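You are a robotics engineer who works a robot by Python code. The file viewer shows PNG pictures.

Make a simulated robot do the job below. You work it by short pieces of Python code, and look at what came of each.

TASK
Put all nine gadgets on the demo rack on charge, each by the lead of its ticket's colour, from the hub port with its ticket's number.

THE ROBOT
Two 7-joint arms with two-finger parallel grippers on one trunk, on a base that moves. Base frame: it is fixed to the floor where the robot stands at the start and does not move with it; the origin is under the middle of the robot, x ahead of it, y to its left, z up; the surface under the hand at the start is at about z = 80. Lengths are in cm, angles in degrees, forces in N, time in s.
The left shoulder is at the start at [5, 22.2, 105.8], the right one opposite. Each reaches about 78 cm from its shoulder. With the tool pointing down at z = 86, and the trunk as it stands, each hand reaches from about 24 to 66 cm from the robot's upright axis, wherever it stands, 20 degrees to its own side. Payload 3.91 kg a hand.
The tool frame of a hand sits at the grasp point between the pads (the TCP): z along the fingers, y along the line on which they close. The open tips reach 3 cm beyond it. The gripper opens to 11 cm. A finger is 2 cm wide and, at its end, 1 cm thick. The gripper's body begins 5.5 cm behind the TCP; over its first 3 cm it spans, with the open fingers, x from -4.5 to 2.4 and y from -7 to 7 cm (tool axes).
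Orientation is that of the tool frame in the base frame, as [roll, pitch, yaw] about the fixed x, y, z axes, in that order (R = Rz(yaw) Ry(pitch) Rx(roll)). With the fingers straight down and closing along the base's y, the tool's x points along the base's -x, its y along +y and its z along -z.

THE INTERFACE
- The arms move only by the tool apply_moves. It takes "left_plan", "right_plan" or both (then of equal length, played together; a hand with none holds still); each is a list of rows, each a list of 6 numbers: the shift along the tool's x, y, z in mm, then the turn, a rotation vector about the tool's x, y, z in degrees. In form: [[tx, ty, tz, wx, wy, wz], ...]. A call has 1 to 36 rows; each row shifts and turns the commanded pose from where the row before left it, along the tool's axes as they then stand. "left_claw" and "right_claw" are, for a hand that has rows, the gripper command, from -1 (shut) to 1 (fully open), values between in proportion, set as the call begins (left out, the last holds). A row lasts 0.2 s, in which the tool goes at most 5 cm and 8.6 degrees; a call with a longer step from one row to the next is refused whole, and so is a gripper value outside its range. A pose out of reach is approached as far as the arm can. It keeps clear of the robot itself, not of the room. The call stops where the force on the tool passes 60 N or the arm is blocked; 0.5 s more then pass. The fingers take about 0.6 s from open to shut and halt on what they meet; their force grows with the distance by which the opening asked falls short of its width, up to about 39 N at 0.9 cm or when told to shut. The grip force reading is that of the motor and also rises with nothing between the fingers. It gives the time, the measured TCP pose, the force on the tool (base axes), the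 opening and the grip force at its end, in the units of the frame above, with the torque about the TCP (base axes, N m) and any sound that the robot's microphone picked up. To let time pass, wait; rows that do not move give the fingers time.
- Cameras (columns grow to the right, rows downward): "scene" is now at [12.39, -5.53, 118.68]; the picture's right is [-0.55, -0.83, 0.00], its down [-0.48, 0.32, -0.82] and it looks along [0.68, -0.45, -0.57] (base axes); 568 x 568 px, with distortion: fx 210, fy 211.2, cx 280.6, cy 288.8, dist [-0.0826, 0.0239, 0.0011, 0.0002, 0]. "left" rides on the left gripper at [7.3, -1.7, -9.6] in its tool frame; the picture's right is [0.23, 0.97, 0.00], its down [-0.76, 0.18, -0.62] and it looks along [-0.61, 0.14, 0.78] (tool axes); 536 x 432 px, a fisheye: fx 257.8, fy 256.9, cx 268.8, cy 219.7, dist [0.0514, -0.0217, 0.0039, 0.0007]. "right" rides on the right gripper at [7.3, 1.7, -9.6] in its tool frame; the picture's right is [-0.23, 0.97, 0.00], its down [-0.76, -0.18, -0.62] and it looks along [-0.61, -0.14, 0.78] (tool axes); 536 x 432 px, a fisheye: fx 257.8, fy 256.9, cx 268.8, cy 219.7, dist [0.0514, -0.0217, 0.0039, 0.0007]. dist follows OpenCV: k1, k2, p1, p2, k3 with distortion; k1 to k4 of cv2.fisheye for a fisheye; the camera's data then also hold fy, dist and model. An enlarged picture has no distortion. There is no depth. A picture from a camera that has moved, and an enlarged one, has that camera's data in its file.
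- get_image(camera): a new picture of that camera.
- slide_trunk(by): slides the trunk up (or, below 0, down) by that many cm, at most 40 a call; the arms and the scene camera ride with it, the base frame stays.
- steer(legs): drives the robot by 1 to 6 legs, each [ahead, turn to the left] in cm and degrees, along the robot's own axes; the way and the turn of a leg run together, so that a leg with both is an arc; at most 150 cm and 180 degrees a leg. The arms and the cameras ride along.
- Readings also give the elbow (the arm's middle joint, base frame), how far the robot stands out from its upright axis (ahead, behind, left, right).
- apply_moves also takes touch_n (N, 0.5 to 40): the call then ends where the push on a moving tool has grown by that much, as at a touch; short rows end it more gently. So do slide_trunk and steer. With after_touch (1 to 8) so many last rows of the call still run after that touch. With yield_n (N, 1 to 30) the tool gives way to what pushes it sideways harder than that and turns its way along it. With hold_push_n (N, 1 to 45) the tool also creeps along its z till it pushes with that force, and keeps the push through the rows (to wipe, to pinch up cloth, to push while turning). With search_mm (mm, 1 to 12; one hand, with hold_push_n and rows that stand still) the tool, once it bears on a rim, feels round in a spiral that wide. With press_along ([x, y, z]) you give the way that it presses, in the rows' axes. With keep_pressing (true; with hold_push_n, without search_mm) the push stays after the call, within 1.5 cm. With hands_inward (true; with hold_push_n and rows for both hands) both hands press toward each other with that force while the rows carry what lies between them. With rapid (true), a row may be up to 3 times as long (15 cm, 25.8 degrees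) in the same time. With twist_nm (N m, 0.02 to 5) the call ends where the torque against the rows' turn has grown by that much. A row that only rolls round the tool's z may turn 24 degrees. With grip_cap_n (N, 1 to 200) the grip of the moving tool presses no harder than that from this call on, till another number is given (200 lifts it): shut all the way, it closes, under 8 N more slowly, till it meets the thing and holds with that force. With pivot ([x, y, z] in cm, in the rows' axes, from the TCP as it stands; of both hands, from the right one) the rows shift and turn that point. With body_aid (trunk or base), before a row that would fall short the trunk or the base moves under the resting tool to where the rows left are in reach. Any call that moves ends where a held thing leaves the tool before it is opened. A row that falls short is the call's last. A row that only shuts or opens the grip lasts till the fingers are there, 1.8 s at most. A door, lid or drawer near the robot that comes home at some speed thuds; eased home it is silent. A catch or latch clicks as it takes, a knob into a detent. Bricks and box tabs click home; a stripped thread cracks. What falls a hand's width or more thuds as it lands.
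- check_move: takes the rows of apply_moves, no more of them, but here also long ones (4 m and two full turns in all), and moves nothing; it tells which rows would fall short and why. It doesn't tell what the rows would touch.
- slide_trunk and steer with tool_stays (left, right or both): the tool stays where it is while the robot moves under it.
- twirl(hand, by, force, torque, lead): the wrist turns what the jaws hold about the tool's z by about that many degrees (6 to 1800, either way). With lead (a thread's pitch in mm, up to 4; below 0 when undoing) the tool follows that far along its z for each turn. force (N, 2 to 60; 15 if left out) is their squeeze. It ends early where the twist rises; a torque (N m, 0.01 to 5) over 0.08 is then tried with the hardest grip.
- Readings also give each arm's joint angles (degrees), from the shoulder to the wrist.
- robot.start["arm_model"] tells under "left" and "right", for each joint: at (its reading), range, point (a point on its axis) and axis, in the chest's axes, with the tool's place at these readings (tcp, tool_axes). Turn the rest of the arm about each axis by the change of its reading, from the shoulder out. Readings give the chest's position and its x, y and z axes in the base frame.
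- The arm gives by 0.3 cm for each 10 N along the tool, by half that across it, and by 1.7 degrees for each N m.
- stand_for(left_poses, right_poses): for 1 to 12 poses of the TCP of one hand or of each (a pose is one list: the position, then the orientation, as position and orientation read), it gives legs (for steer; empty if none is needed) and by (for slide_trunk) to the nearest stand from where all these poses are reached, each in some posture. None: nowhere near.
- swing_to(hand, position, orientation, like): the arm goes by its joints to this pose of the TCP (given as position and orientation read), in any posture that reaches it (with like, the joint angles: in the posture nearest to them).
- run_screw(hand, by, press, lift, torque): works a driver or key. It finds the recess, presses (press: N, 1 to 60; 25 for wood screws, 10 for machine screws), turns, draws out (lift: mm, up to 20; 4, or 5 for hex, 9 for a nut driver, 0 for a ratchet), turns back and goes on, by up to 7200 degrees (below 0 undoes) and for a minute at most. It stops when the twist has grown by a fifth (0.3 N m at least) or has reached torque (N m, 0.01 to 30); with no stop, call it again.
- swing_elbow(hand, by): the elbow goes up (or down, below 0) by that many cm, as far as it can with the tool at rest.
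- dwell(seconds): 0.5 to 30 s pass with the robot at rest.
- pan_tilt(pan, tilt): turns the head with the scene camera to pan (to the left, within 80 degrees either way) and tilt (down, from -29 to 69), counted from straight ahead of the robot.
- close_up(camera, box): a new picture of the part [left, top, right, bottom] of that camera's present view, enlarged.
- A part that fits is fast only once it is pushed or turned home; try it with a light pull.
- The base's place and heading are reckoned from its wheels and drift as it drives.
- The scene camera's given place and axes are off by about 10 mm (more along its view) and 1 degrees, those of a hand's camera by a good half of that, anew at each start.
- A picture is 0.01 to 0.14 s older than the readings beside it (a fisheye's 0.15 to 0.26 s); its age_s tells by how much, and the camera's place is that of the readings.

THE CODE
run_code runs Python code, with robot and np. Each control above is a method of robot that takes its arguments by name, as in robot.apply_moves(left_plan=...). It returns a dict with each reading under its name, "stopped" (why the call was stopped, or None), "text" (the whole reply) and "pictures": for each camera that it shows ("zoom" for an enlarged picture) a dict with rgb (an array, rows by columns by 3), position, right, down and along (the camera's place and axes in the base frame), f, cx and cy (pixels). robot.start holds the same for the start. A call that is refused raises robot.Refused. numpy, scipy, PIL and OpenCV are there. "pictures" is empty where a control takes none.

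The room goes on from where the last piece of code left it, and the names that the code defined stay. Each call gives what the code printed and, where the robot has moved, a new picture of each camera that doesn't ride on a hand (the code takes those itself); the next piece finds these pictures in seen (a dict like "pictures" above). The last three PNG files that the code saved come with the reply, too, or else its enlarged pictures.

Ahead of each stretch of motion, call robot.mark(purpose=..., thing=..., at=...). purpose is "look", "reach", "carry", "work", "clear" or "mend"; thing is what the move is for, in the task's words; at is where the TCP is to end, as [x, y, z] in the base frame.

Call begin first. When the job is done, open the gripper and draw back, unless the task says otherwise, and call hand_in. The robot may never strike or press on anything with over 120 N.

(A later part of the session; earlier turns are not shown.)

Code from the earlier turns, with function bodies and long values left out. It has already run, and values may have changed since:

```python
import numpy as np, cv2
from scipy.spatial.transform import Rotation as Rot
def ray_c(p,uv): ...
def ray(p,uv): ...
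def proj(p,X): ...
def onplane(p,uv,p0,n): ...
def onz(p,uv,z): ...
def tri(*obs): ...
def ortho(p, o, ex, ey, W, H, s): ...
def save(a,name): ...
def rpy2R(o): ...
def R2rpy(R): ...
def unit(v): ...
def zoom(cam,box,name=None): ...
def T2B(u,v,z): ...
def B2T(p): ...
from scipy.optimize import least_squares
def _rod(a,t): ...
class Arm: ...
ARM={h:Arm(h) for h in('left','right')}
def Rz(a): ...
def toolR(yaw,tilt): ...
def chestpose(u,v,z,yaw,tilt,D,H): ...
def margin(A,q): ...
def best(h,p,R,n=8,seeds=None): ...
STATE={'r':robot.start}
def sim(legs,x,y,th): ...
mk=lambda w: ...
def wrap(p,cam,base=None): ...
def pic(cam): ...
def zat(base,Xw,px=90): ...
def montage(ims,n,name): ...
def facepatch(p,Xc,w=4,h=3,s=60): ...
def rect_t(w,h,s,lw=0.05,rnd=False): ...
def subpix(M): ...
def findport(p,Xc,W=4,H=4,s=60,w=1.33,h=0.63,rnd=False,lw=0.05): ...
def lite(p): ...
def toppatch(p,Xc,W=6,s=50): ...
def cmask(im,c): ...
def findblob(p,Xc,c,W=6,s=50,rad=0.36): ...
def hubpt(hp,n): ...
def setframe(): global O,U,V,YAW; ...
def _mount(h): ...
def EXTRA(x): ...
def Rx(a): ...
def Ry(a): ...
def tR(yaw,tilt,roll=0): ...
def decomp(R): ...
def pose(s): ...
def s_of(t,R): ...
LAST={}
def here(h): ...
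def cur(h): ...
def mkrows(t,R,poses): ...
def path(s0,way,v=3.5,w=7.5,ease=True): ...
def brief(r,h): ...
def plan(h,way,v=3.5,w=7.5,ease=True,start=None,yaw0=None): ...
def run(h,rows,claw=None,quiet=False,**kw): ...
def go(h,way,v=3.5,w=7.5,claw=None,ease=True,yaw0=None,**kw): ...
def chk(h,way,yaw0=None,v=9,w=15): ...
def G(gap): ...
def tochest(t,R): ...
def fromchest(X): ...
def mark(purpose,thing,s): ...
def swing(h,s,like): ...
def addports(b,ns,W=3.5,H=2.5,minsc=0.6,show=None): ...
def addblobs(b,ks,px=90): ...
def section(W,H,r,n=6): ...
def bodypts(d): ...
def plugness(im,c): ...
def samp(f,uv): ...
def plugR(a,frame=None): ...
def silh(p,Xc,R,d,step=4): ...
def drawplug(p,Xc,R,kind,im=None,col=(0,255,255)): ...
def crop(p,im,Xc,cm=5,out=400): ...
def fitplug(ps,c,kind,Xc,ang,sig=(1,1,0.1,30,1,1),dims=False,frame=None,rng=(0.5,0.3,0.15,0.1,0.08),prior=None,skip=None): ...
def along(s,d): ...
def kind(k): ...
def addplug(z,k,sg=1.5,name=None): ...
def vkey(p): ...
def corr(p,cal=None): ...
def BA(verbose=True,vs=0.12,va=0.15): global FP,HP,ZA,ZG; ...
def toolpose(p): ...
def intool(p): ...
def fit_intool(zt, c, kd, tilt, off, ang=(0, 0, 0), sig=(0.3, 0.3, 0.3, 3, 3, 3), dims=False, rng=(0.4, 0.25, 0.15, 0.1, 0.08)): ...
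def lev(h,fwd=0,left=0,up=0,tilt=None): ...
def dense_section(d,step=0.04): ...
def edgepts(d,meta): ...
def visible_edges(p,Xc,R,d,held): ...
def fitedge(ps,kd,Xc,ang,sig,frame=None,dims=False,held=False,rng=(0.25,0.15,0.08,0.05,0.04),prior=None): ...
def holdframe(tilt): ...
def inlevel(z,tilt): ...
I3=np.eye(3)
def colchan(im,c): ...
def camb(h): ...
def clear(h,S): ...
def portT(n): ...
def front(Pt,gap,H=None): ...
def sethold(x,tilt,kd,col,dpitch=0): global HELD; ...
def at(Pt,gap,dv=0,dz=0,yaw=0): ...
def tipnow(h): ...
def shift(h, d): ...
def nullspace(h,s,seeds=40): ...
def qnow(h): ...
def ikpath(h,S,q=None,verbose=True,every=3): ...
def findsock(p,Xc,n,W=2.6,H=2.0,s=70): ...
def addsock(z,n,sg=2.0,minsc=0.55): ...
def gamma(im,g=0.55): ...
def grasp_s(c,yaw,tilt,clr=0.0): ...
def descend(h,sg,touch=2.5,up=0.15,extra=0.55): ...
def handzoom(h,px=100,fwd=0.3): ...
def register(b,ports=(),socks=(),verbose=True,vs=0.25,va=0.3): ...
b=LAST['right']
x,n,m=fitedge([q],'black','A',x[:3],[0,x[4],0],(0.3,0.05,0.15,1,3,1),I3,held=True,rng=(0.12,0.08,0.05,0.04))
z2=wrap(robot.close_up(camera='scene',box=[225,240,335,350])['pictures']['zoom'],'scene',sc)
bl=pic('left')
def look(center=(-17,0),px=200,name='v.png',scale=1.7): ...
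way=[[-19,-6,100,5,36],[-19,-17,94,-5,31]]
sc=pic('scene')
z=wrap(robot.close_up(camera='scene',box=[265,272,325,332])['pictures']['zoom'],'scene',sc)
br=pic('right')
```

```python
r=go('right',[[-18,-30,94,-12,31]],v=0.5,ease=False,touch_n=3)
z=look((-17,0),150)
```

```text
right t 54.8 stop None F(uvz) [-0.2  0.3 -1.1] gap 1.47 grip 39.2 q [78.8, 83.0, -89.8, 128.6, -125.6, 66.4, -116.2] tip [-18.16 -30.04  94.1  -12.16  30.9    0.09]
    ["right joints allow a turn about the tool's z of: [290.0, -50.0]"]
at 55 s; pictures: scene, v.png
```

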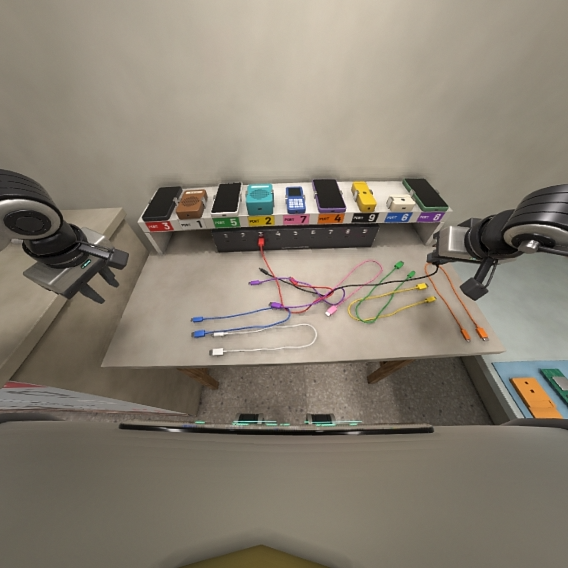

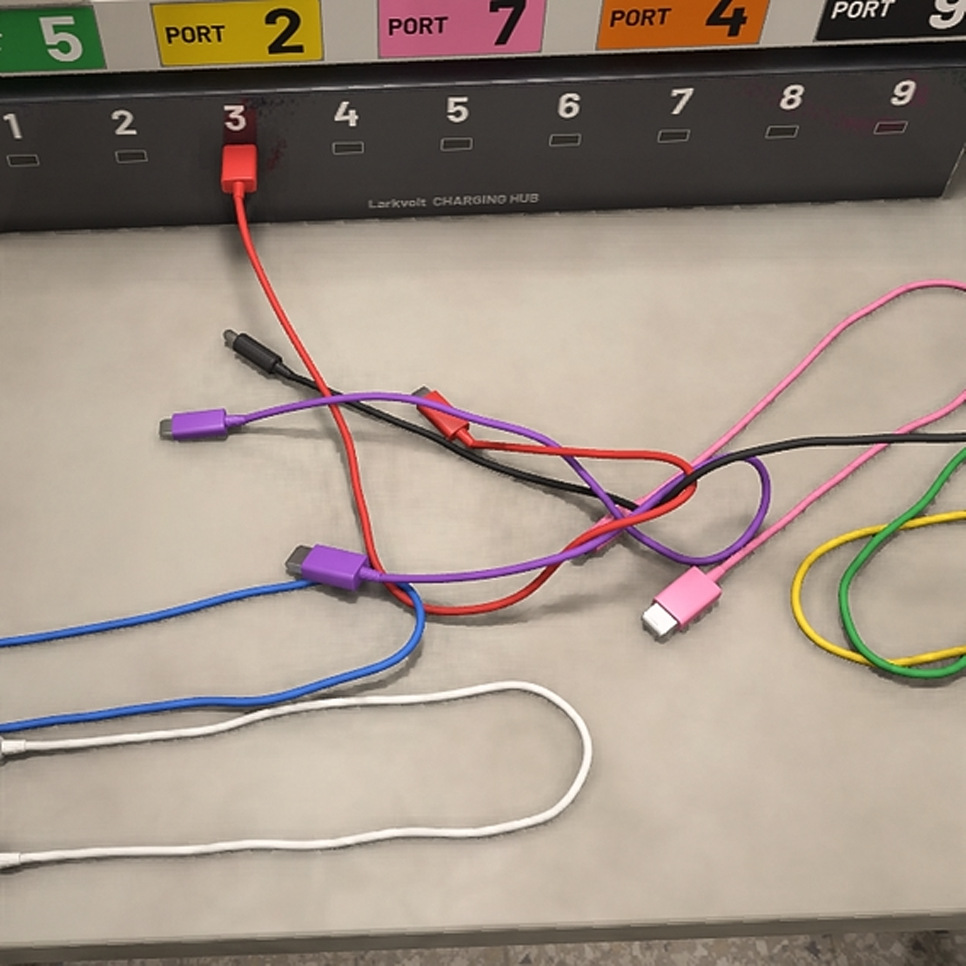

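```python
chk('right',[[-18,-47,104,-30,35]])
r=go('right',[[-18,-40,100,-22,33]],v=0.5,ease=False,touch_n=3)
z=look((-17,-5),170)
```

```text
3 rows: every row is in reach
right t 59.8 stop None F(uvz) [-1.2  0.6  0.1] gap 1.47 grip 39.0 q [83.0, 92.2, -82.1, 120.7, -115.2, 69.5, -127.1] tip [-18.05 -40.08 100.09 -22.02  33.    -0.17]
    ["right joints allow a turn about the tool's z of: [300.0, -40.0]"]
at 60 s; pictures: scene, v.png
```

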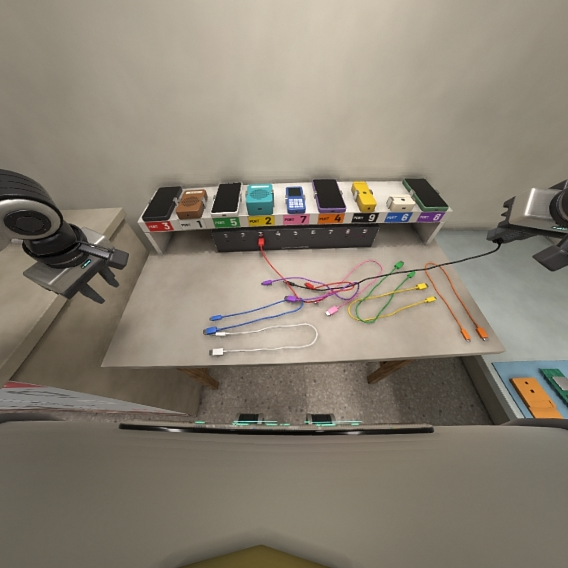

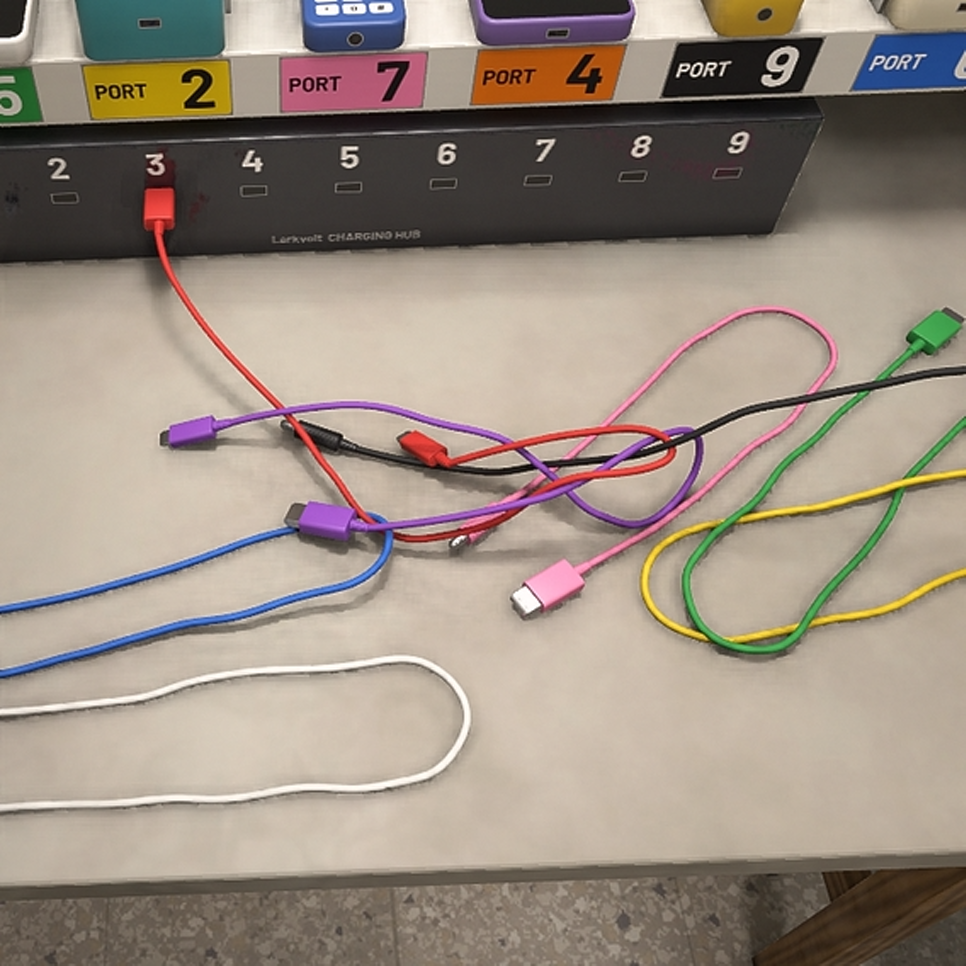

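```python
chk('right',[[-18,-60,116,-45,45]])
r=go('right',[[-18,-53,111,-38,40]],v=0.5,ease=False,touch_n=3)
z=look((-17,-8),170)
```

```text
3 rows: every row is in reach
right t 66.9 stop None F(uvz) [-0.2  0.3 -0.9] gap 1.48 grip 39.6 q [88.4, 93.8, -69.6, 103.8, -113.4, 79.3, -135.9] tip [-18.31 -53.05 110.96 -37.68  40.2   -0.08]
    ["right joints allow a turn about the tool's z of: [300.0, -30.0]"]
at 67 s; pictures: scene, v.png
```

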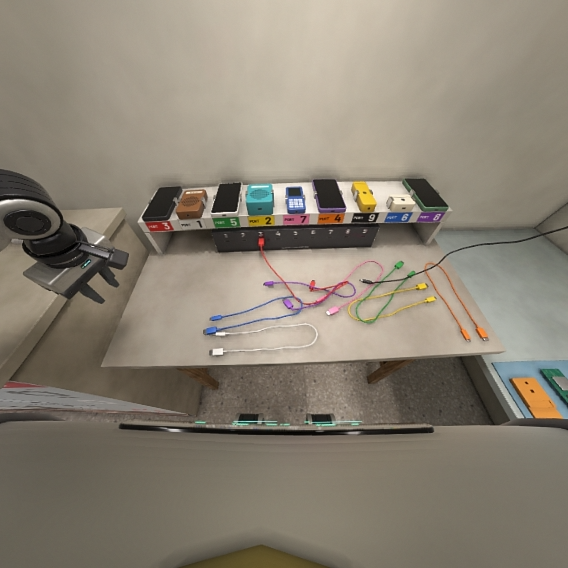

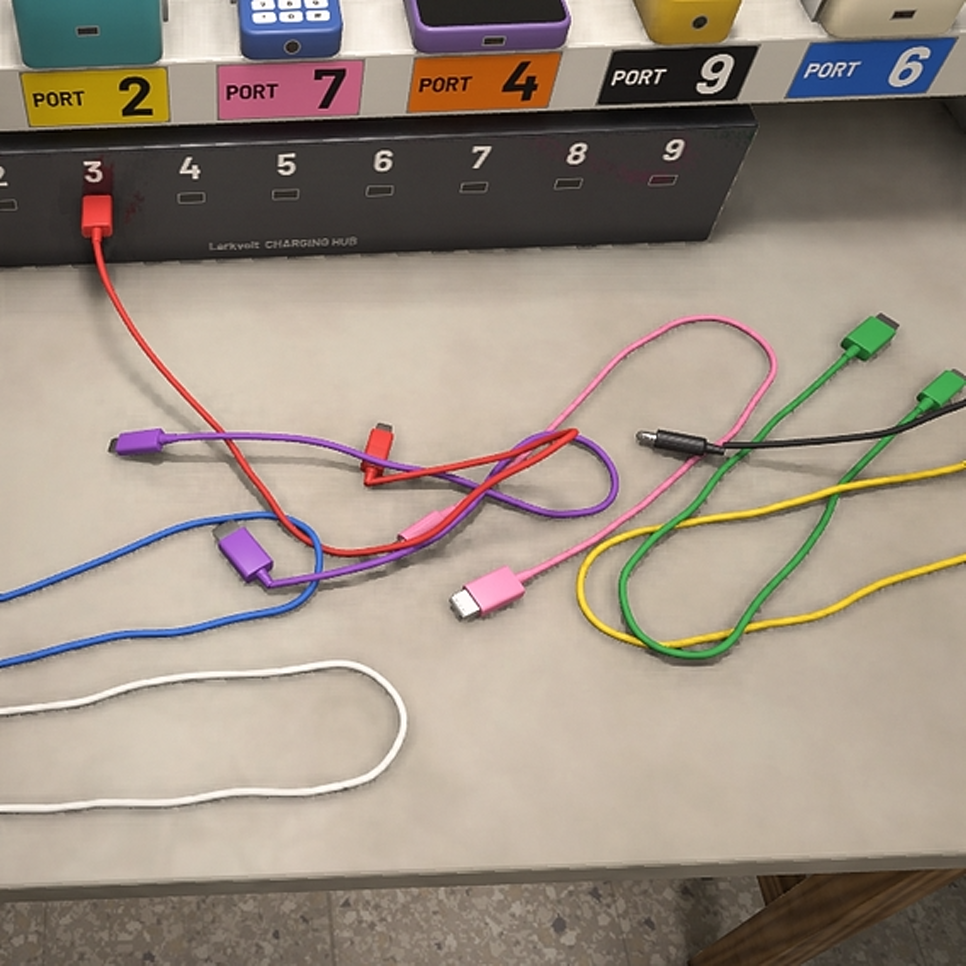

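```python
s0=cur('right')
for way in ([[-24,-47,121,-50,42],[-29,-37,127,-65,45]],[[-24,-47,121,-40,42],[-29,-37,127,-35,42]]):
    S=chk('right',way); q=ikpath('right',S,every=2)
    S=chk('right',way+[[-28,-35,112,-45,32],[-20,-31,96,-22,30],[-9,-23,87,-5,35],[-2.8,-20.8,85,0,36]]); ikpath('right',S,every=2)
```

```text
3 rows: every row is in reach
  [-22. -50. 118. -45.  41.] [  93.   91.  -59.  111. -114.  100. -127.] e0.0 elb [-56. -46. 119.] wr [-32. -39. 135.]
  [-26. -44. 123. -55.  43.] [ 169.   81. -127.  117. -108.  114. -110.] e0.2 elb [-54. -46. 124.] wr [-34. -32. 139.]
  [-29. -37. 127. -65.  45.] [ 169.   62. -129.  119.  -92.  114.  -84.] e3.8 elb [-52. -42. 133.] wr [-33. -23. 142.]
10 rows: every row is in reach
  [-22. -50. 118. -45.  41.] [  93.   91.  -60.  111. -114.   99. -128.] e0.0 elb [-56. -46. 119.] wr [-32. -40. 134.]
  [-29. -38. 127. -64.  45.] [ 169.   65. -129.  118.  -95.  114.  -88.] e3.5 elb [-53. -43. 131.] wr [-33. -24. 142.]
  [-29. -36. 120. -56.  38.] [ 169.   73. -129.  129.  -91.  114.  -87.] e1.0 elb [-53. -45. 128.] wr [-35. -24. 137.]
  [-28. -35. 112. -45.  32.] [ 135.   88. -102.  137.  -99.  110.  -97.] e0.0 elb [-54. -46. 120.] wr [-36. -27. 131.]
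  [-21. -32.  97. -24.  30.] [  96.   86. -100.  134. -121.   77. -106.] e0.0 elb [-53. -46. 118.] wr [-31. -27. 116.]
  [-10. -24.  88.  -6.  35.] [  76.   62.  -98.  113. -138.   59. -108.] e0.0 elb [-41. -43. 114.] wr [-23. -22. 106.]
  [ -3. -21.  85.  -0.  36.] [  75.   50.  -98.   94. -135.   49. -118.] e0.0 elb [-36. -39. 112.] wr [-16. -21. 103.]
3 rows: every row is in reach
  [-22. -50. 118. -40.  42.] [  92.   94.  -58.  111. -111.   95. -133.] e0.0 elb [-57. -46. 119.] wr [-33. -40. 134.]
  [-29. -37. 127. -35.  42.] [ 169.   81. -112.  123.  -91.  114. -118.] e1.3 elb [-55. -46. 124.] wr [-41. -29. 143.]
10 rows: right hand would fall short: row 10 (row 10: joint 1, 2 at its end (1 is at the shoulder); short by 3.3 cm and 2.0 degrees; another posture of the arm reaches the last pose; with body_aid the robot looks for a place from which the rows are in reach)
  [-22. -50. 118. -40.  42.] [  92.   94.  -59.  111. -112.   95. -133.] e0.0 elb [-57. -46. 119.] wr [-33. -40. 134.]
  [-29. -38. 127. -35.  42.] [ 169.   82. -113.  122.  -93.  114. -120.] e1.2 elb [-55. -46. 124.] wr [-40. -30. 143.]
  [-29. -36. 120. -41.  36.] [ 169.   83. -122.  130.  -91.  114. -105.] e0.3 elb [-55. -46. 123.] wr [-38. -27. 138.]
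  [-28. -35. 112. -45.  32.] [ 134.   88. -101.  137.  -99.  110.  -96.] e0.0 elb [-54. -46. 120.] wr [-36. -27. 130.]
  [-21. -32.  97. -24.  30.] [  96.   86. -100.  134. -121.   77. -106.] e0.0 elb [-52. -46. 118.] wr [-31. -27. 116.]
  [-10. -24.  88.  -6.  35.] [  76.   62.  -98.  113. -138.   59. -108.] e0.0 elb [-41. -43. 114.] wr [-23. -22. 106.]
  [ -3. -21.  85.  -0.  36.] [  75.   50.  -98.   94. -135.   49. -118.] e0.0 elb [-36. -39. 112.] wr [-16. -21. 103.]
at 73 s; pictures: scene
```

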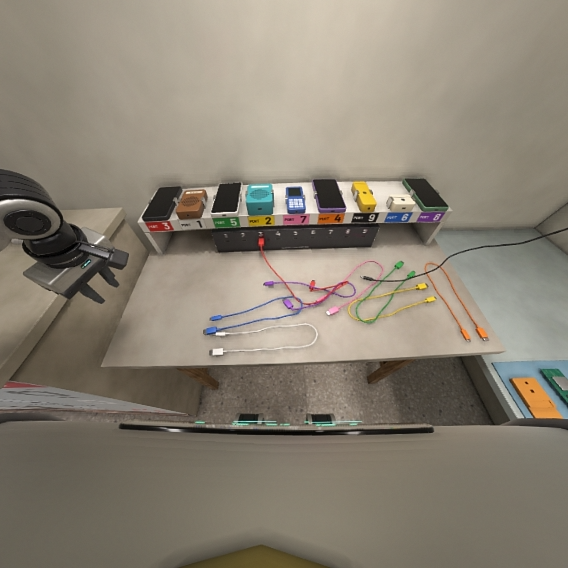

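```python
way=[[-23,-49,120,-55,52],[-30,-41,126,-75,60]]
S=chk('right',way); ikpath('right',S)
r=go('right',way,v=2.5,w=5)
z=look((-20,-18),230)
```

```text
3 rows: every row is in reach
  [-21. -51. 117. -49.  49.] [  90.   93.  -61.  115. -122.   95. -121.] e0.0 elb [-56. -46. 119.] wr [-32. -38. 132.]
  [-30. -41. 126. -75.  60.] [ 169.   54. -145.  122. -104.  114.  -72.] e5.5 elb [-51. -40. 136.] wr [-29. -22. 136.]
right t 81.9 stop None F(uvz) [-0.7  0.2  0.1] gap 1.49 grip 38.8 q [13.5, 134.4, 13.7, 130.1, -95.9, 102.5, -73.1] tip [-30.03 -40.73 125.78 -75.21  60.3   -0.  ]
    ["right joints allow a turn about the tool's z of: [240.0, -90.0]"]
at 82 s; pictures: scene, v.png
```

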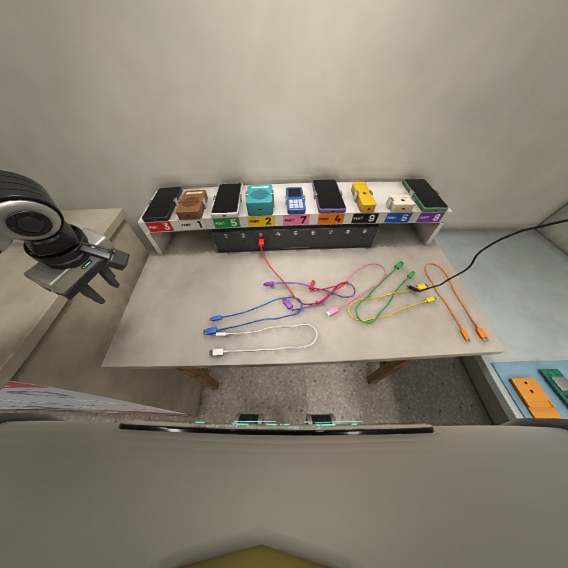

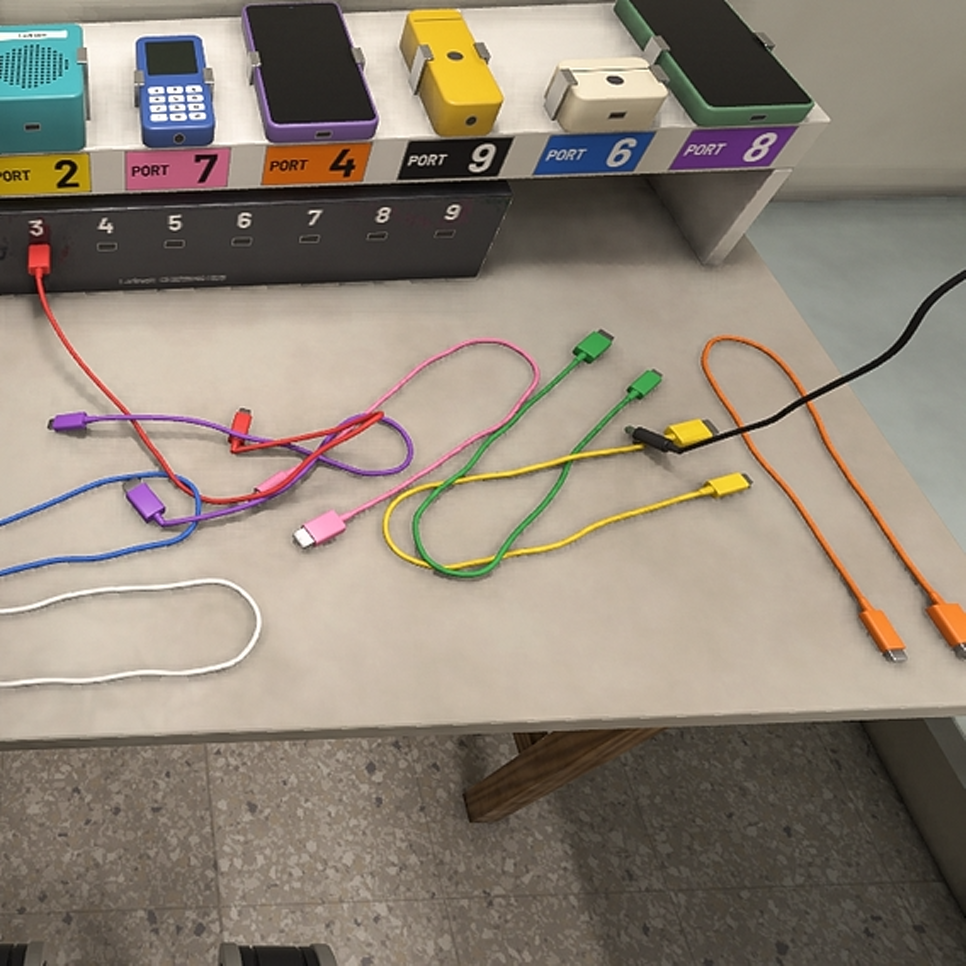

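```python
sc=pic('scene'); z=wrap(robot.close_up(camera='scene',box=[385,255,465,335])['pictures']['zoom'],'scene',sc)
br=pic('right'); montage([z['rgb'],br['rgb'],sc['rgb']],3,'v.png')
```

```text
at 83 s; pictures: v.png
```

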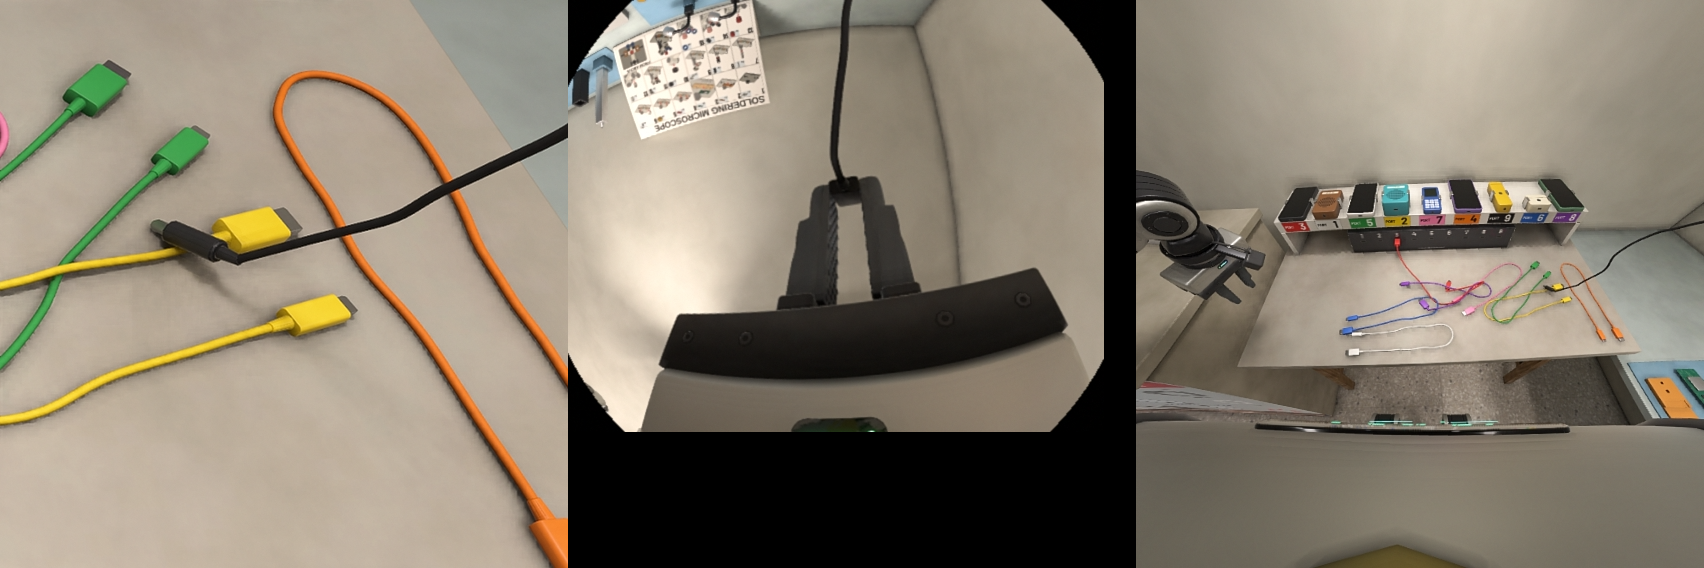

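```python
way=[[-30,-39,132,-76,66],[-29,-31,133,-72,66]]
S=chk('right',way); ikpath('right',S,every=1)
S=chk('right',way+[[-27,-31,120,-62,52],[-24,-31,106,-42,36],[-17,-29,94,-20,32],[-9,-23,87,-5,35],[-2.8,-20.8,85,0,36]]); ikpath('right',S,every=1)
```

```text
2 rows: every row is in reach
  [-30. -38. 132. -76.  66.] [ 12. 143.  22. 124. -92. 106. -77.] e0.0 elb [-59. -34. 142.] wr [-35. -19. 141.]
  [-29. -31. 133. -72.  66.] [  2. 146.  40. 123. -84. 113. -71.] e0.0 elb [-56. -32. 144.] wr [-35. -12. 142.]
9 rows: right hand would fall short: row 9 (row 9: joint 1, 2 at its end (1 is at the shoulder); short by 2.8 cm and 2.0 degrees; another posture of the arm reaches the last pose; with body_aid the robot looks for a place from which the rows are in reach)
  [-30. -37. 132. -76.  66.] [ 11. 143.  24. 124. -90. 106. -76.] e0.0 elb [-59. -34. 142.] wr [-35. -18. 141.]
  [-28. -31. 131. -70.  64.] [  4. 146.  37. 125. -83. 108. -70.] e0.0 elb [-56. -32. 144.] wr [-35. -12. 141.]
  [-27. -31. 122. -64.  55.] [ -0. 139.  33. 134. -84.  99. -64.] e0.0 elb [-54. -36. 141.] wr [-35. -15. 135.]
  [-26. -31. 114. -55.  45.] [ -4. 129.  26. 140. -92.  88. -66.] e0.0 elb [-53. -39. 137.] wr [-35. -18. 130.]
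  [-24. -31. 107. -43.  37.] [  -8.  120.   15.  141. -103.   77.  -75.] e0.0 elb [-52. -42. 133.] wr [-34. -22. 125.]
  [-21. -30.  99. -30.  33.] [ -24.  118.   13.  136. -118.   62.  -82.] e0.0 elb [-49. -43. 131.] wr [-31. -24. 118.]
  [-16. -28.  93. -17.  32.] [ -46.  125.   19.  125. -129.   47.  -83.] e0.0 elb [-43. -41. 129.] wr [-27. -25. 111.]
  [-10. -24.  88.  -7.  35.] [ -63.  136.   28.  113. -140.   39.  -77.] e0.0 elb [-36. -38. 126.] wr [-23. -22. 106.]
  [ -3. -21.  85.  -0.  36.] [ -65.  146.   24.  100. -138.   22.  -79.] e3.1 elb [-33. -33. 127.] wr [-17. -23. 105.]
at 83 s; pictures: scene
```

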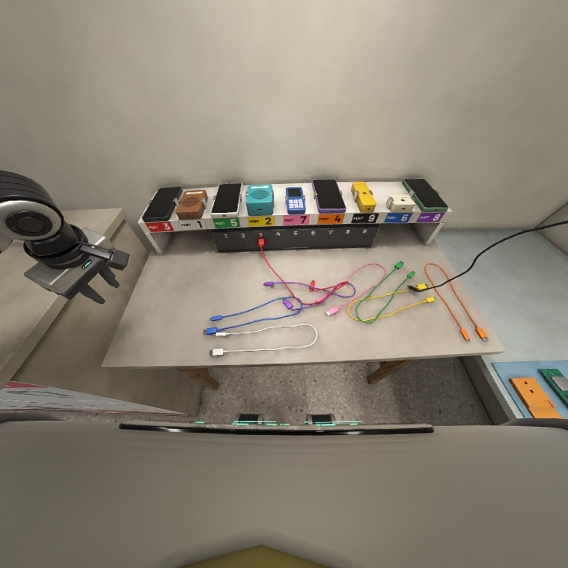

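```python
r=go('right',[[-30,-39,131.5,-76,66],[-29,-32,132.5,-72,66]],v=2,w=5)
z=look((-20,-18),230)
```

```text
right t 85.0 stop None F(uvz) [-0.2  1.3  0. ] gap 1.49 grip 38.8 q [5.7, 147.0, 35.1, 123.7, -84.0, 109.2, -71.6] tip [-29.22 -31.84 132.48 -72.14  65.8    0.12]
    ["right joints allow a turn about the tool's z of: [240.0, -100.0]"]
at 85 s; pictures: scene, v.png
```

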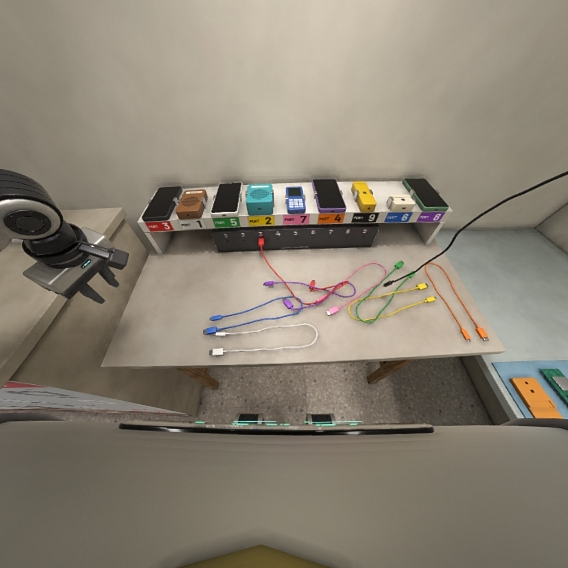

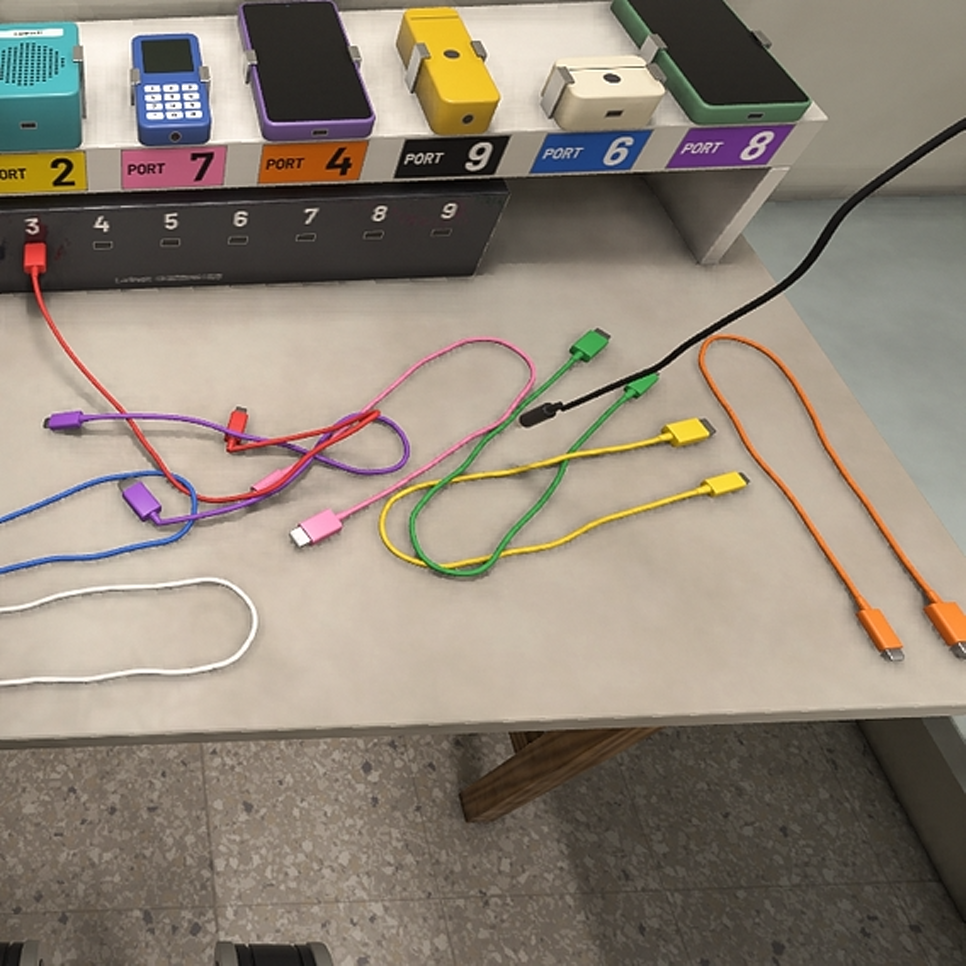

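```python
sc=pic('scene'); z=wrap(robot.close_up(camera='scene',box=[345,245,445,345])['pictures']['zoom'],'scene',sc)
montage([z['rgb'],sc['rgb']],2,'v.png')
for zz_ in(81,85,89): print(B2T(onz(sc,(387,284),zz_)))
```

```text
[-15.32 -24.87  81.  ]
[-18.13 -22.34  85.  ]
[-20.95 -19.81  89.  ]
at 89 s; pictures: v.png
```

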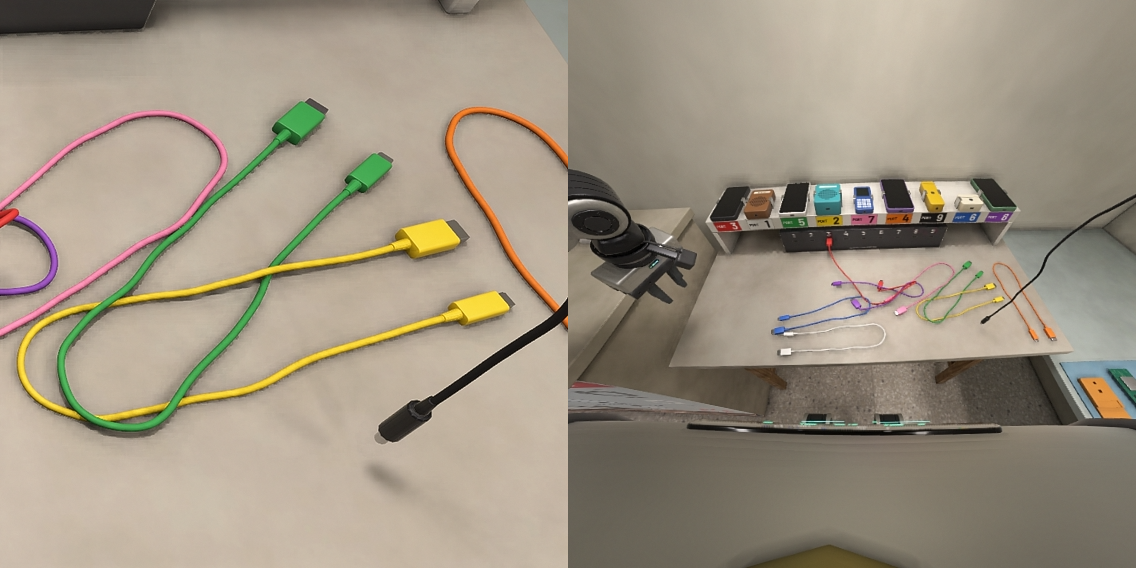

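```python
way=[[-28.5,-33,127,-68,60],[-26,-36,114,-52,44],[-22,-35,103,-35,34]]
chk('right',way)
r=go('right',way,v=2.5,w=5)
print(B2T(r['right_elbow']))
S=chk('right',[[-15,-29,93,-18,32],[-9,-23,87,-5,35],[-2.8,-20.8,85,0,36]])
z=look((-20,-18),230)
```

```text
4 rows: every row is in reach
right t 94.3 stop None F(uvz) [-0.4  0.  -0.5] gap 1.49 grip 39.4 q [-0.5, 100.2, 4.0, 134.8, -114.1, 79.6, -97.9] tip [-22.19 -34.99 103.18 -34.95  34.    -0.5 ]
    ["right joints allow a turn about the tool's z of: [270.0, -80.0]"]
[-54.57 -45.76 123.27]
4 rows: right hand would fall short: row 4 (row 4: joint 1, 2 at its end (1 is at the shoulder); short by 3.3 cm and 2.0 degrees; another posture of the arm reaches the last pose; with body_aid the robot looks for a place from which the rows are in reach)
at 94 s; pictures: scene, v.png
```

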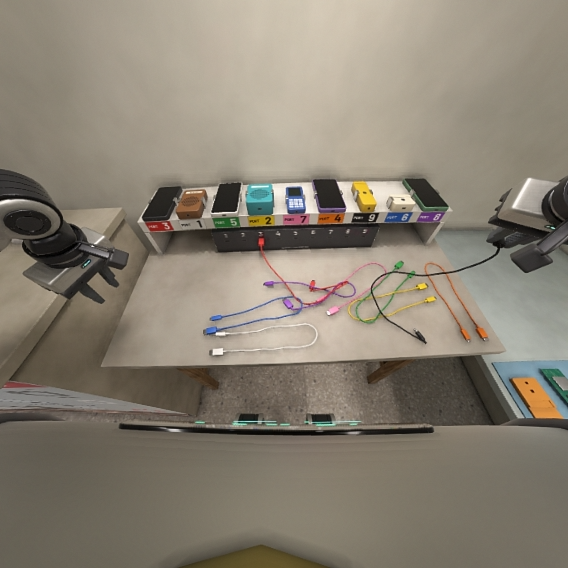

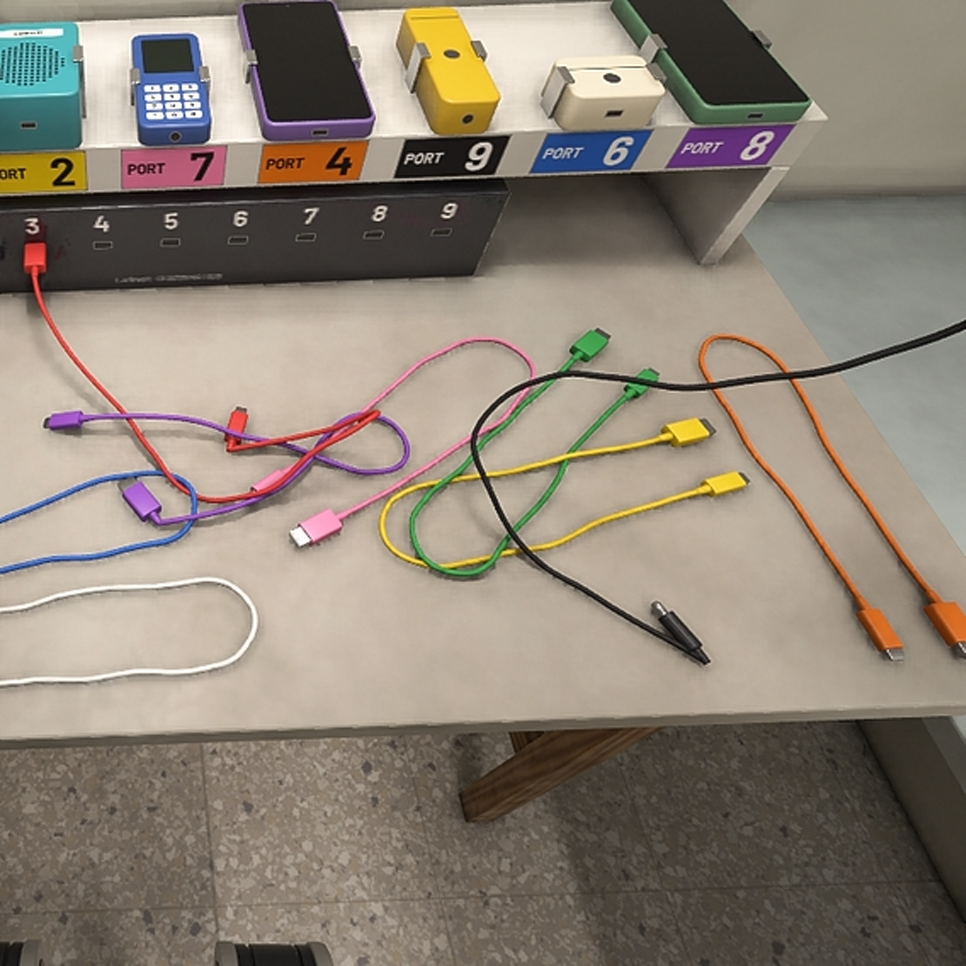

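```python
r=robot.swing_elbow(hand='right',by=-11); STATE['r']=r; brief(r,'right'); print(B2T(r['right_elbow']))
PB=2.7
x=np.array([0.0,0,-0.13,0,-7.0+PB,0]); sethold(x,31.0,'A','black'); Pt=portT(9); s1=at(Pt,0.7); print(s1)
way=[[-15,-27,94,-18,33],s1+[-4.5,-0.6,1.5,-3,0,0],s1]
S=chk('right',way)
```

```text
right t 96.7 stop None F(uvz) [-0.2 -0.3 -1. ] gap 1.49 grip 39.1 q [-19.0, 92.9, 28.3, 134.5, -114.8, 88.2, -102.0] tip [-22.14 -35.08 103.03 -35.09  33.9   -0.42]
    ['right hand out of reach, approached as far as the arm can: row 1']
[-54.24 -46.32 118.74]
[ -2.86 -20.77  85.13  -0.    35.3    0.  ]
4 rows: right hand would fall short: row 4 (row 4: joint 1, 2 at its end (1 is at the shoulder); short by 2.0 cm and 1.0 degrees; another posture of the arm reaches the last pose; with body_aid the robot looks for a place from which the rows are in reach)
at 97 s; pictures: scene
```

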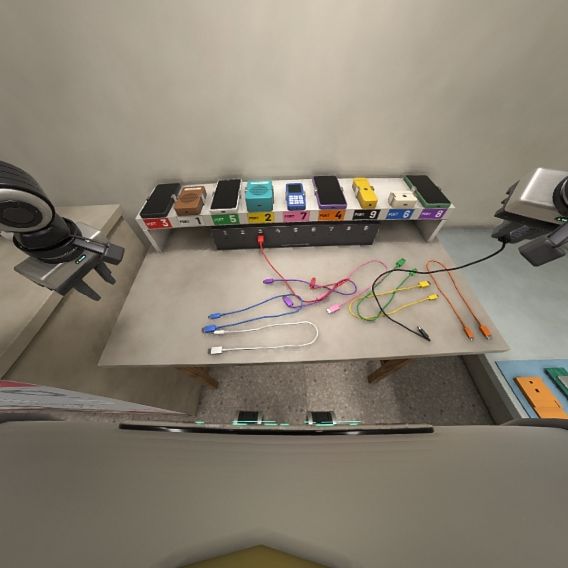

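```python
print(STATE['r']['chest position'],STATE['r']['trunk travel left (down, up)'])
def simswing(h,s,like,n=9):
    A=ARM[h]; s=list(s)+[0]*(6-len(s)); q,e=A.ik(*tochest(*pose(s)),like,qpref=np.array(like,float)); q0=qnow(h); print(q.round(),round(e,2))
    for a in np.linspace(0,1,n): 
        t,R,pts,_=A.fk(q0+(q-q0)*a,True); print('  ',s_of(fromchest(t),np.array(STATE['r']['chest axes']).T@R).round(),B2T(fromchest(pts[3])).round())
simswing('right',[-16,-28,96,-20,33],[78,75,-88,128,-130,72,-105])
```

```text
[17.94, -18.76, 116.92] [-41.2, 7.1]
[  81.   75.  -86.  128. -126.   78. -105.] 0.0
   [-22. -35. 103. -35.  34.  -0.] [-54. -46. 119.]
   [-22. -36. 102. -36.  33.   1.] [-55. -46. 117.]
   [-22. -35. 100. -36.  32.   2.] [-55. -46. 116.]
   [-21. -34.  99. -35.  31.   4.] [-54. -46. 115.]
   [-20. -33.  98. -33.  30.   5.] [-53. -46. 114.]
   [-19. -32.  97. -30.  30.   5.] [-52. -46. 114.]
   [-18. -30.  96. -27.  31.   4.] [-50. -46. 114.]
   [-17. -29.  96. -23.  32.   3.] [-48. -45. 114.]
   [-16. -28.  96. -20.  33.  -0.] [-47. -45. 116.]
at 97 s; pictures: none, as the robot has not moved
```

```python
r=swing('right',[-16,-28,96,-20,33],[78,75,-88,128,-130,72,-105])
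way=[s1+[-4.5,-0.8,1.8,-4,0,0],s1]
S=chk('right',way); clear('right',S)
r=go('right',way,v=2.5,w=5)
z,s=handzoom('right',100,1.0); b=LAST['right']; register(b,[5,6,7,8,9]); print(cur('right'),s1)
q=inlevel(z,31.0)
x,n,m=fitedge([q],'black','A',[0,0,-0.13],[0,-7,0],(0.3,0.05,0.15,1,3,1),I3,held=True,rng=(0.12,0.08,0.05,0.04)); print(x[:6],n,m)
montage([b['rgb'],gamma(z['rgb']),drawplug(q,x[:3],plugR(x[3:6],I3),'A',gamma(z['rgb']))],3,'v.png')
```

```text
Traceback (most recent call last):
  File "code65", line 1, in <module>
    r=swing('right',[-16,-28,96,-20,33],[78,75,-88,128,-130,72,-105])
  File "code22", line 4, in swing
    r=robot.swing_to(hand=h,position=[float(a) for a in t],orientation=[float(a) for a in R2rpy(R)],like=[float(a) for a in q]); STATE['r']=r; brief(r,h); return r
Refused: it found no way there; nothing moved
at 101 s; pictures: scene
```

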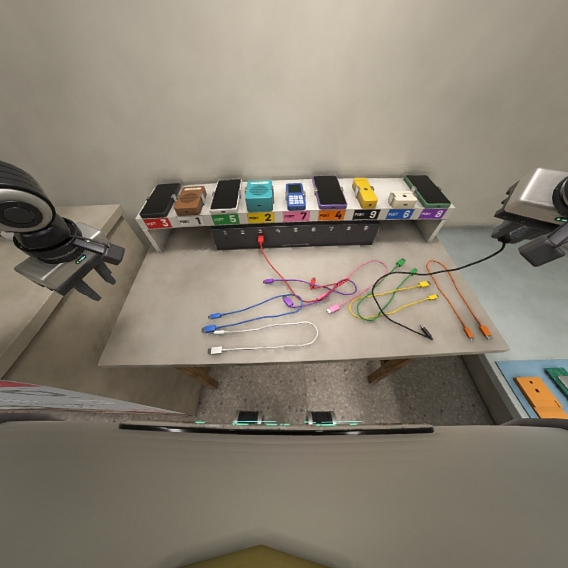

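```python
done=False
for s,like in [([-12,-26,93,-12,33],[65,62,-75,118,-135,72,-115]),([-14,-29,95,-18,33],[50,72,-55,122,-132,78,-115]),([-16,-32,97,-25,33],[30,78,-30,126,-128,82,-112])]:
    simswing('right',s,like,5)
    try: r=swing('right',s,like); done=True; break
    except robot.Refused as e: print('refused',e)
```

```text
[  66.   67.  -73.  119. -130.   74. -115.] 0.0
   [-22. -35. 103. -35.  34.  -0.] [-54. -46. 119.]
   [-21. -36. 100. -36.  31.   3.] [-55. -46. 115.]
   [-19. -34.  96. -31.  30.   6.] [-53. -46. 112.]
   [-15. -30.  94. -23.  30.   5.] [-49. -45. 111.]
   [-12. -26.  93. -12.  33.   0.] [-44. -44. 112.]
refused it found no way there; nothing moved
[  52.   71.  -54.  123. -130.   81. -116.] 0.0
   [-22. -35. 103. -35.  34.  -0.] [-54. -46. 119.]
   [-21. -36. 101. -36.  32.   2.] [-55. -46. 116.]
   [-20. -35.  98. -33.  31.   3.] [-53. -46. 113.]
   [-17. -32.  96. -26.  31.   3.] [-51. -45. 111.]
   [-14. -29.  95. -18.  33.  -0.] [-47. -44. 111.]
refused it found no way there; nothing moved
[  36.   71.  -32.  125. -130.   90. -116.] 0.0
   [-22. -35. 103. -35.  34.  -0.] [-54. -46. 119.]
   [-22. -37. 101. -36.  33.   1.] [-55. -46. 116.]
   [-21. -37.  99. -35.  32.   1.] [-54. -46. 113.]
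   [-19. -35.  98. -31.  32.   1.] [-52. -46. 111.]
   [-16. -32.  97. -25.  33.  -0.] [-49. -45. 109.]
right t 107.9 stop None F(uvz) [-0.5 -0.3 -0.2] gap 1.49 grip 39.0 q [-33.6, 111.7, 26.5, 125.4, -114.3, 63.1, -99.1] tip [-16.01 -31.91  97.06 -24.9   33.     0.17]
at 108 s; pictures: scene
```

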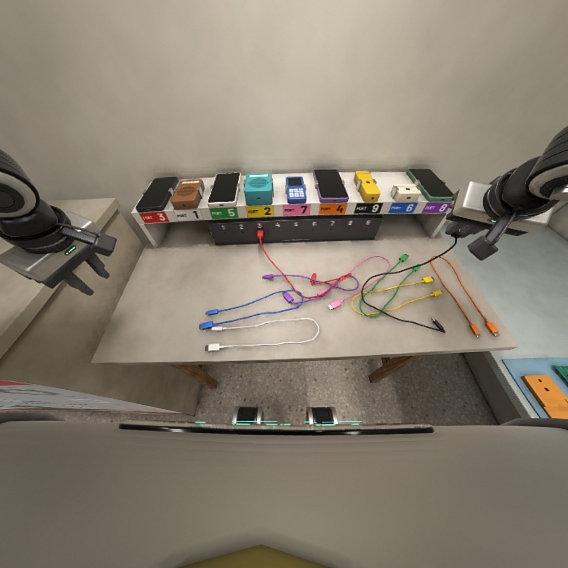

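```python
print(r['chest position'],r['trunk travel left (down, up)'],B2T(r['right_elbow']))
way=[s1+[-4.5,-0.8,1.8,-4,0,0],s1,s1+[2.4,0,0,0,0,0]]
S=chk('right',way); ikpath('right',S,every=1)
simswing('right',[-9,-23,90,-6,34],[75,55,-95,105,-133,58,-115],7)
```

```text
[18.0, -18.73, 114.98] [-41.2, 7.1] [-48.35 -44.34 123.82]
3 rows: right hand would fall short: row 3 (row 3: joint 1, 2 at its end (1 is at the shoulder); short by 2.1 cm and 1.0 degrees; another posture of the arm reaches the last pose; with body_aid the robot looks for a place from which the rows are in reach)
  [-13. -26.  92. -15.  34.] [ -46.  127.   25.  124. -126.   48.  -85.] e0.0 elb [-42. -40. 127.] wr [-25. -23. 110.]
  [ -8. -22.  87.  -5.  35.] [ -61.  138.   31.  111. -132.   38.  -84.] e0.0 elb [-35. -36. 125.] wr [-21. -21. 105.]
  [ -0. -21.  85.  -0.  35.] [ -65.  146.   29.   95. -120.   23.  -97.] e2.1 elb [-33. -33. 124.] wr [-15. -22. 104.]
[  81.   62.  -92.  114. -129.   65. -115.] 0.0
   [-16. -32.  97. -25.  33.   0.] [-48. -44. 124.]
   [-18. -38.  96. -33.  34.   2.] [-53. -46. 121.]
   [-19. -40.  94. -36.  32.   6.] [-55. -46. 117.]
   [-18. -37.  91. -34.  29.   9.] [-54. -46. 113.]
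   [-15. -33.  89. -27.  28.  11.] [-51. -46. 110.]
   [-12. -27.  89. -17.  30.   8.] [-46. -44. 110.]
   [ -9. -23.  90.  -6.  34.  -0.] [-41. -42. 112.]
at 112 s; pictures: scene
```

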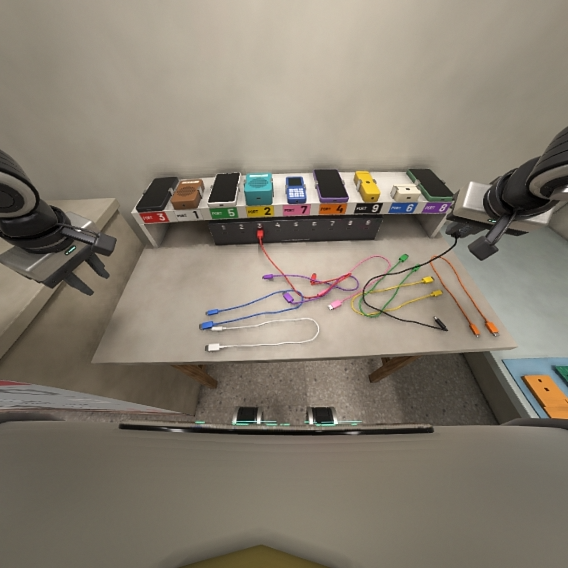

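```python
try: r=swing('right',[-8,-22,91,-5,34],[75,55,-90,108,-133,62,-118])
except robot.Refused as e: print('refused',e)
print(r['chest position'])
```

```text
refused it found no way there; nothing moved
[18.0, -18.73, 114.98]
at 113 s; pictures: scene
```

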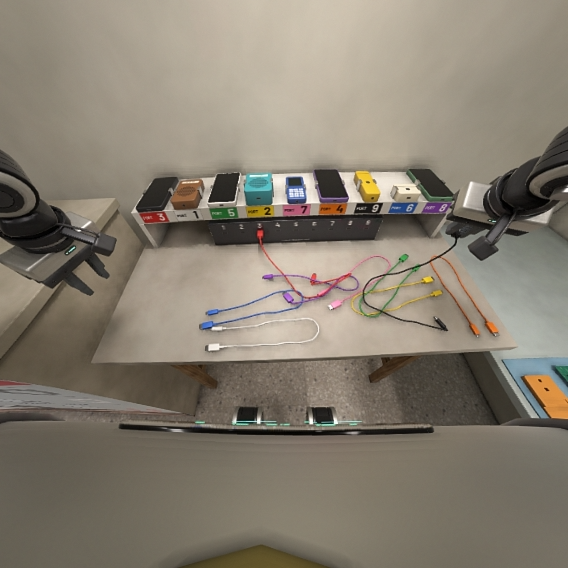

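```python
A=ARM['right']; s0=cur('right'); print(s0)
def f(w):
    q=np.r_[0,90,w]; t,R=A.fk(q); t0,R0=tochest(*pose(s0)); return np.r_[t-t0,60*Rot.from_matrix(R@R0.T).as_rotvec()]
w=least_squares(f,[0,125,-115,75,-105]).x; t,R=A.fk(np.r_[0,90,w]); sx=s_of(fromchest(t),np.array(STATE['r']['chest axes']).T@R); print(w.round(),sx)
print(B2T(fromchest(np.array([5,-22.22,0]))))
for d in ([0,-3,0],[0,-4,0],[-1,-4,0],[-1,-5,0]):
    s=s0+np.r_[d,0,0,0]; q,e=A.ik(*tochest(*pose(s)),qnow('right'),it=20)
    t,R,pts,ax=A.fk(q,True); sh=pts[1]; a=unit(pts[5]-sh); el=-ax[2]*np.sign(-ax[2]@(pts[3]-sh))
    print(d,'cone',np.degrees(np.arccos(el@a)).round(1),'to singular',np.degrees(np.arccos(a@[0,-1,0])).round(1))
```

```text
[-16.   -32.14  97.02 -24.99  32.89   0.31]
[   1.  131. -119.   75. -113.] [-19.62 -34.62  96.99 -24.36  33.47   1.28]
[-55.48 -16.53 114.98]
[0, -3, 0] cone 59.7 to singular 66.7
[0, -4, 0] cone 59.2 to singular 65.1
[-1, -4, 0] cone 60.2 to singular 64.3
[-1, -5, 0] cone 59.7 to singular 62.7
at 113 s; pictures: none, as the robot has not moved
```

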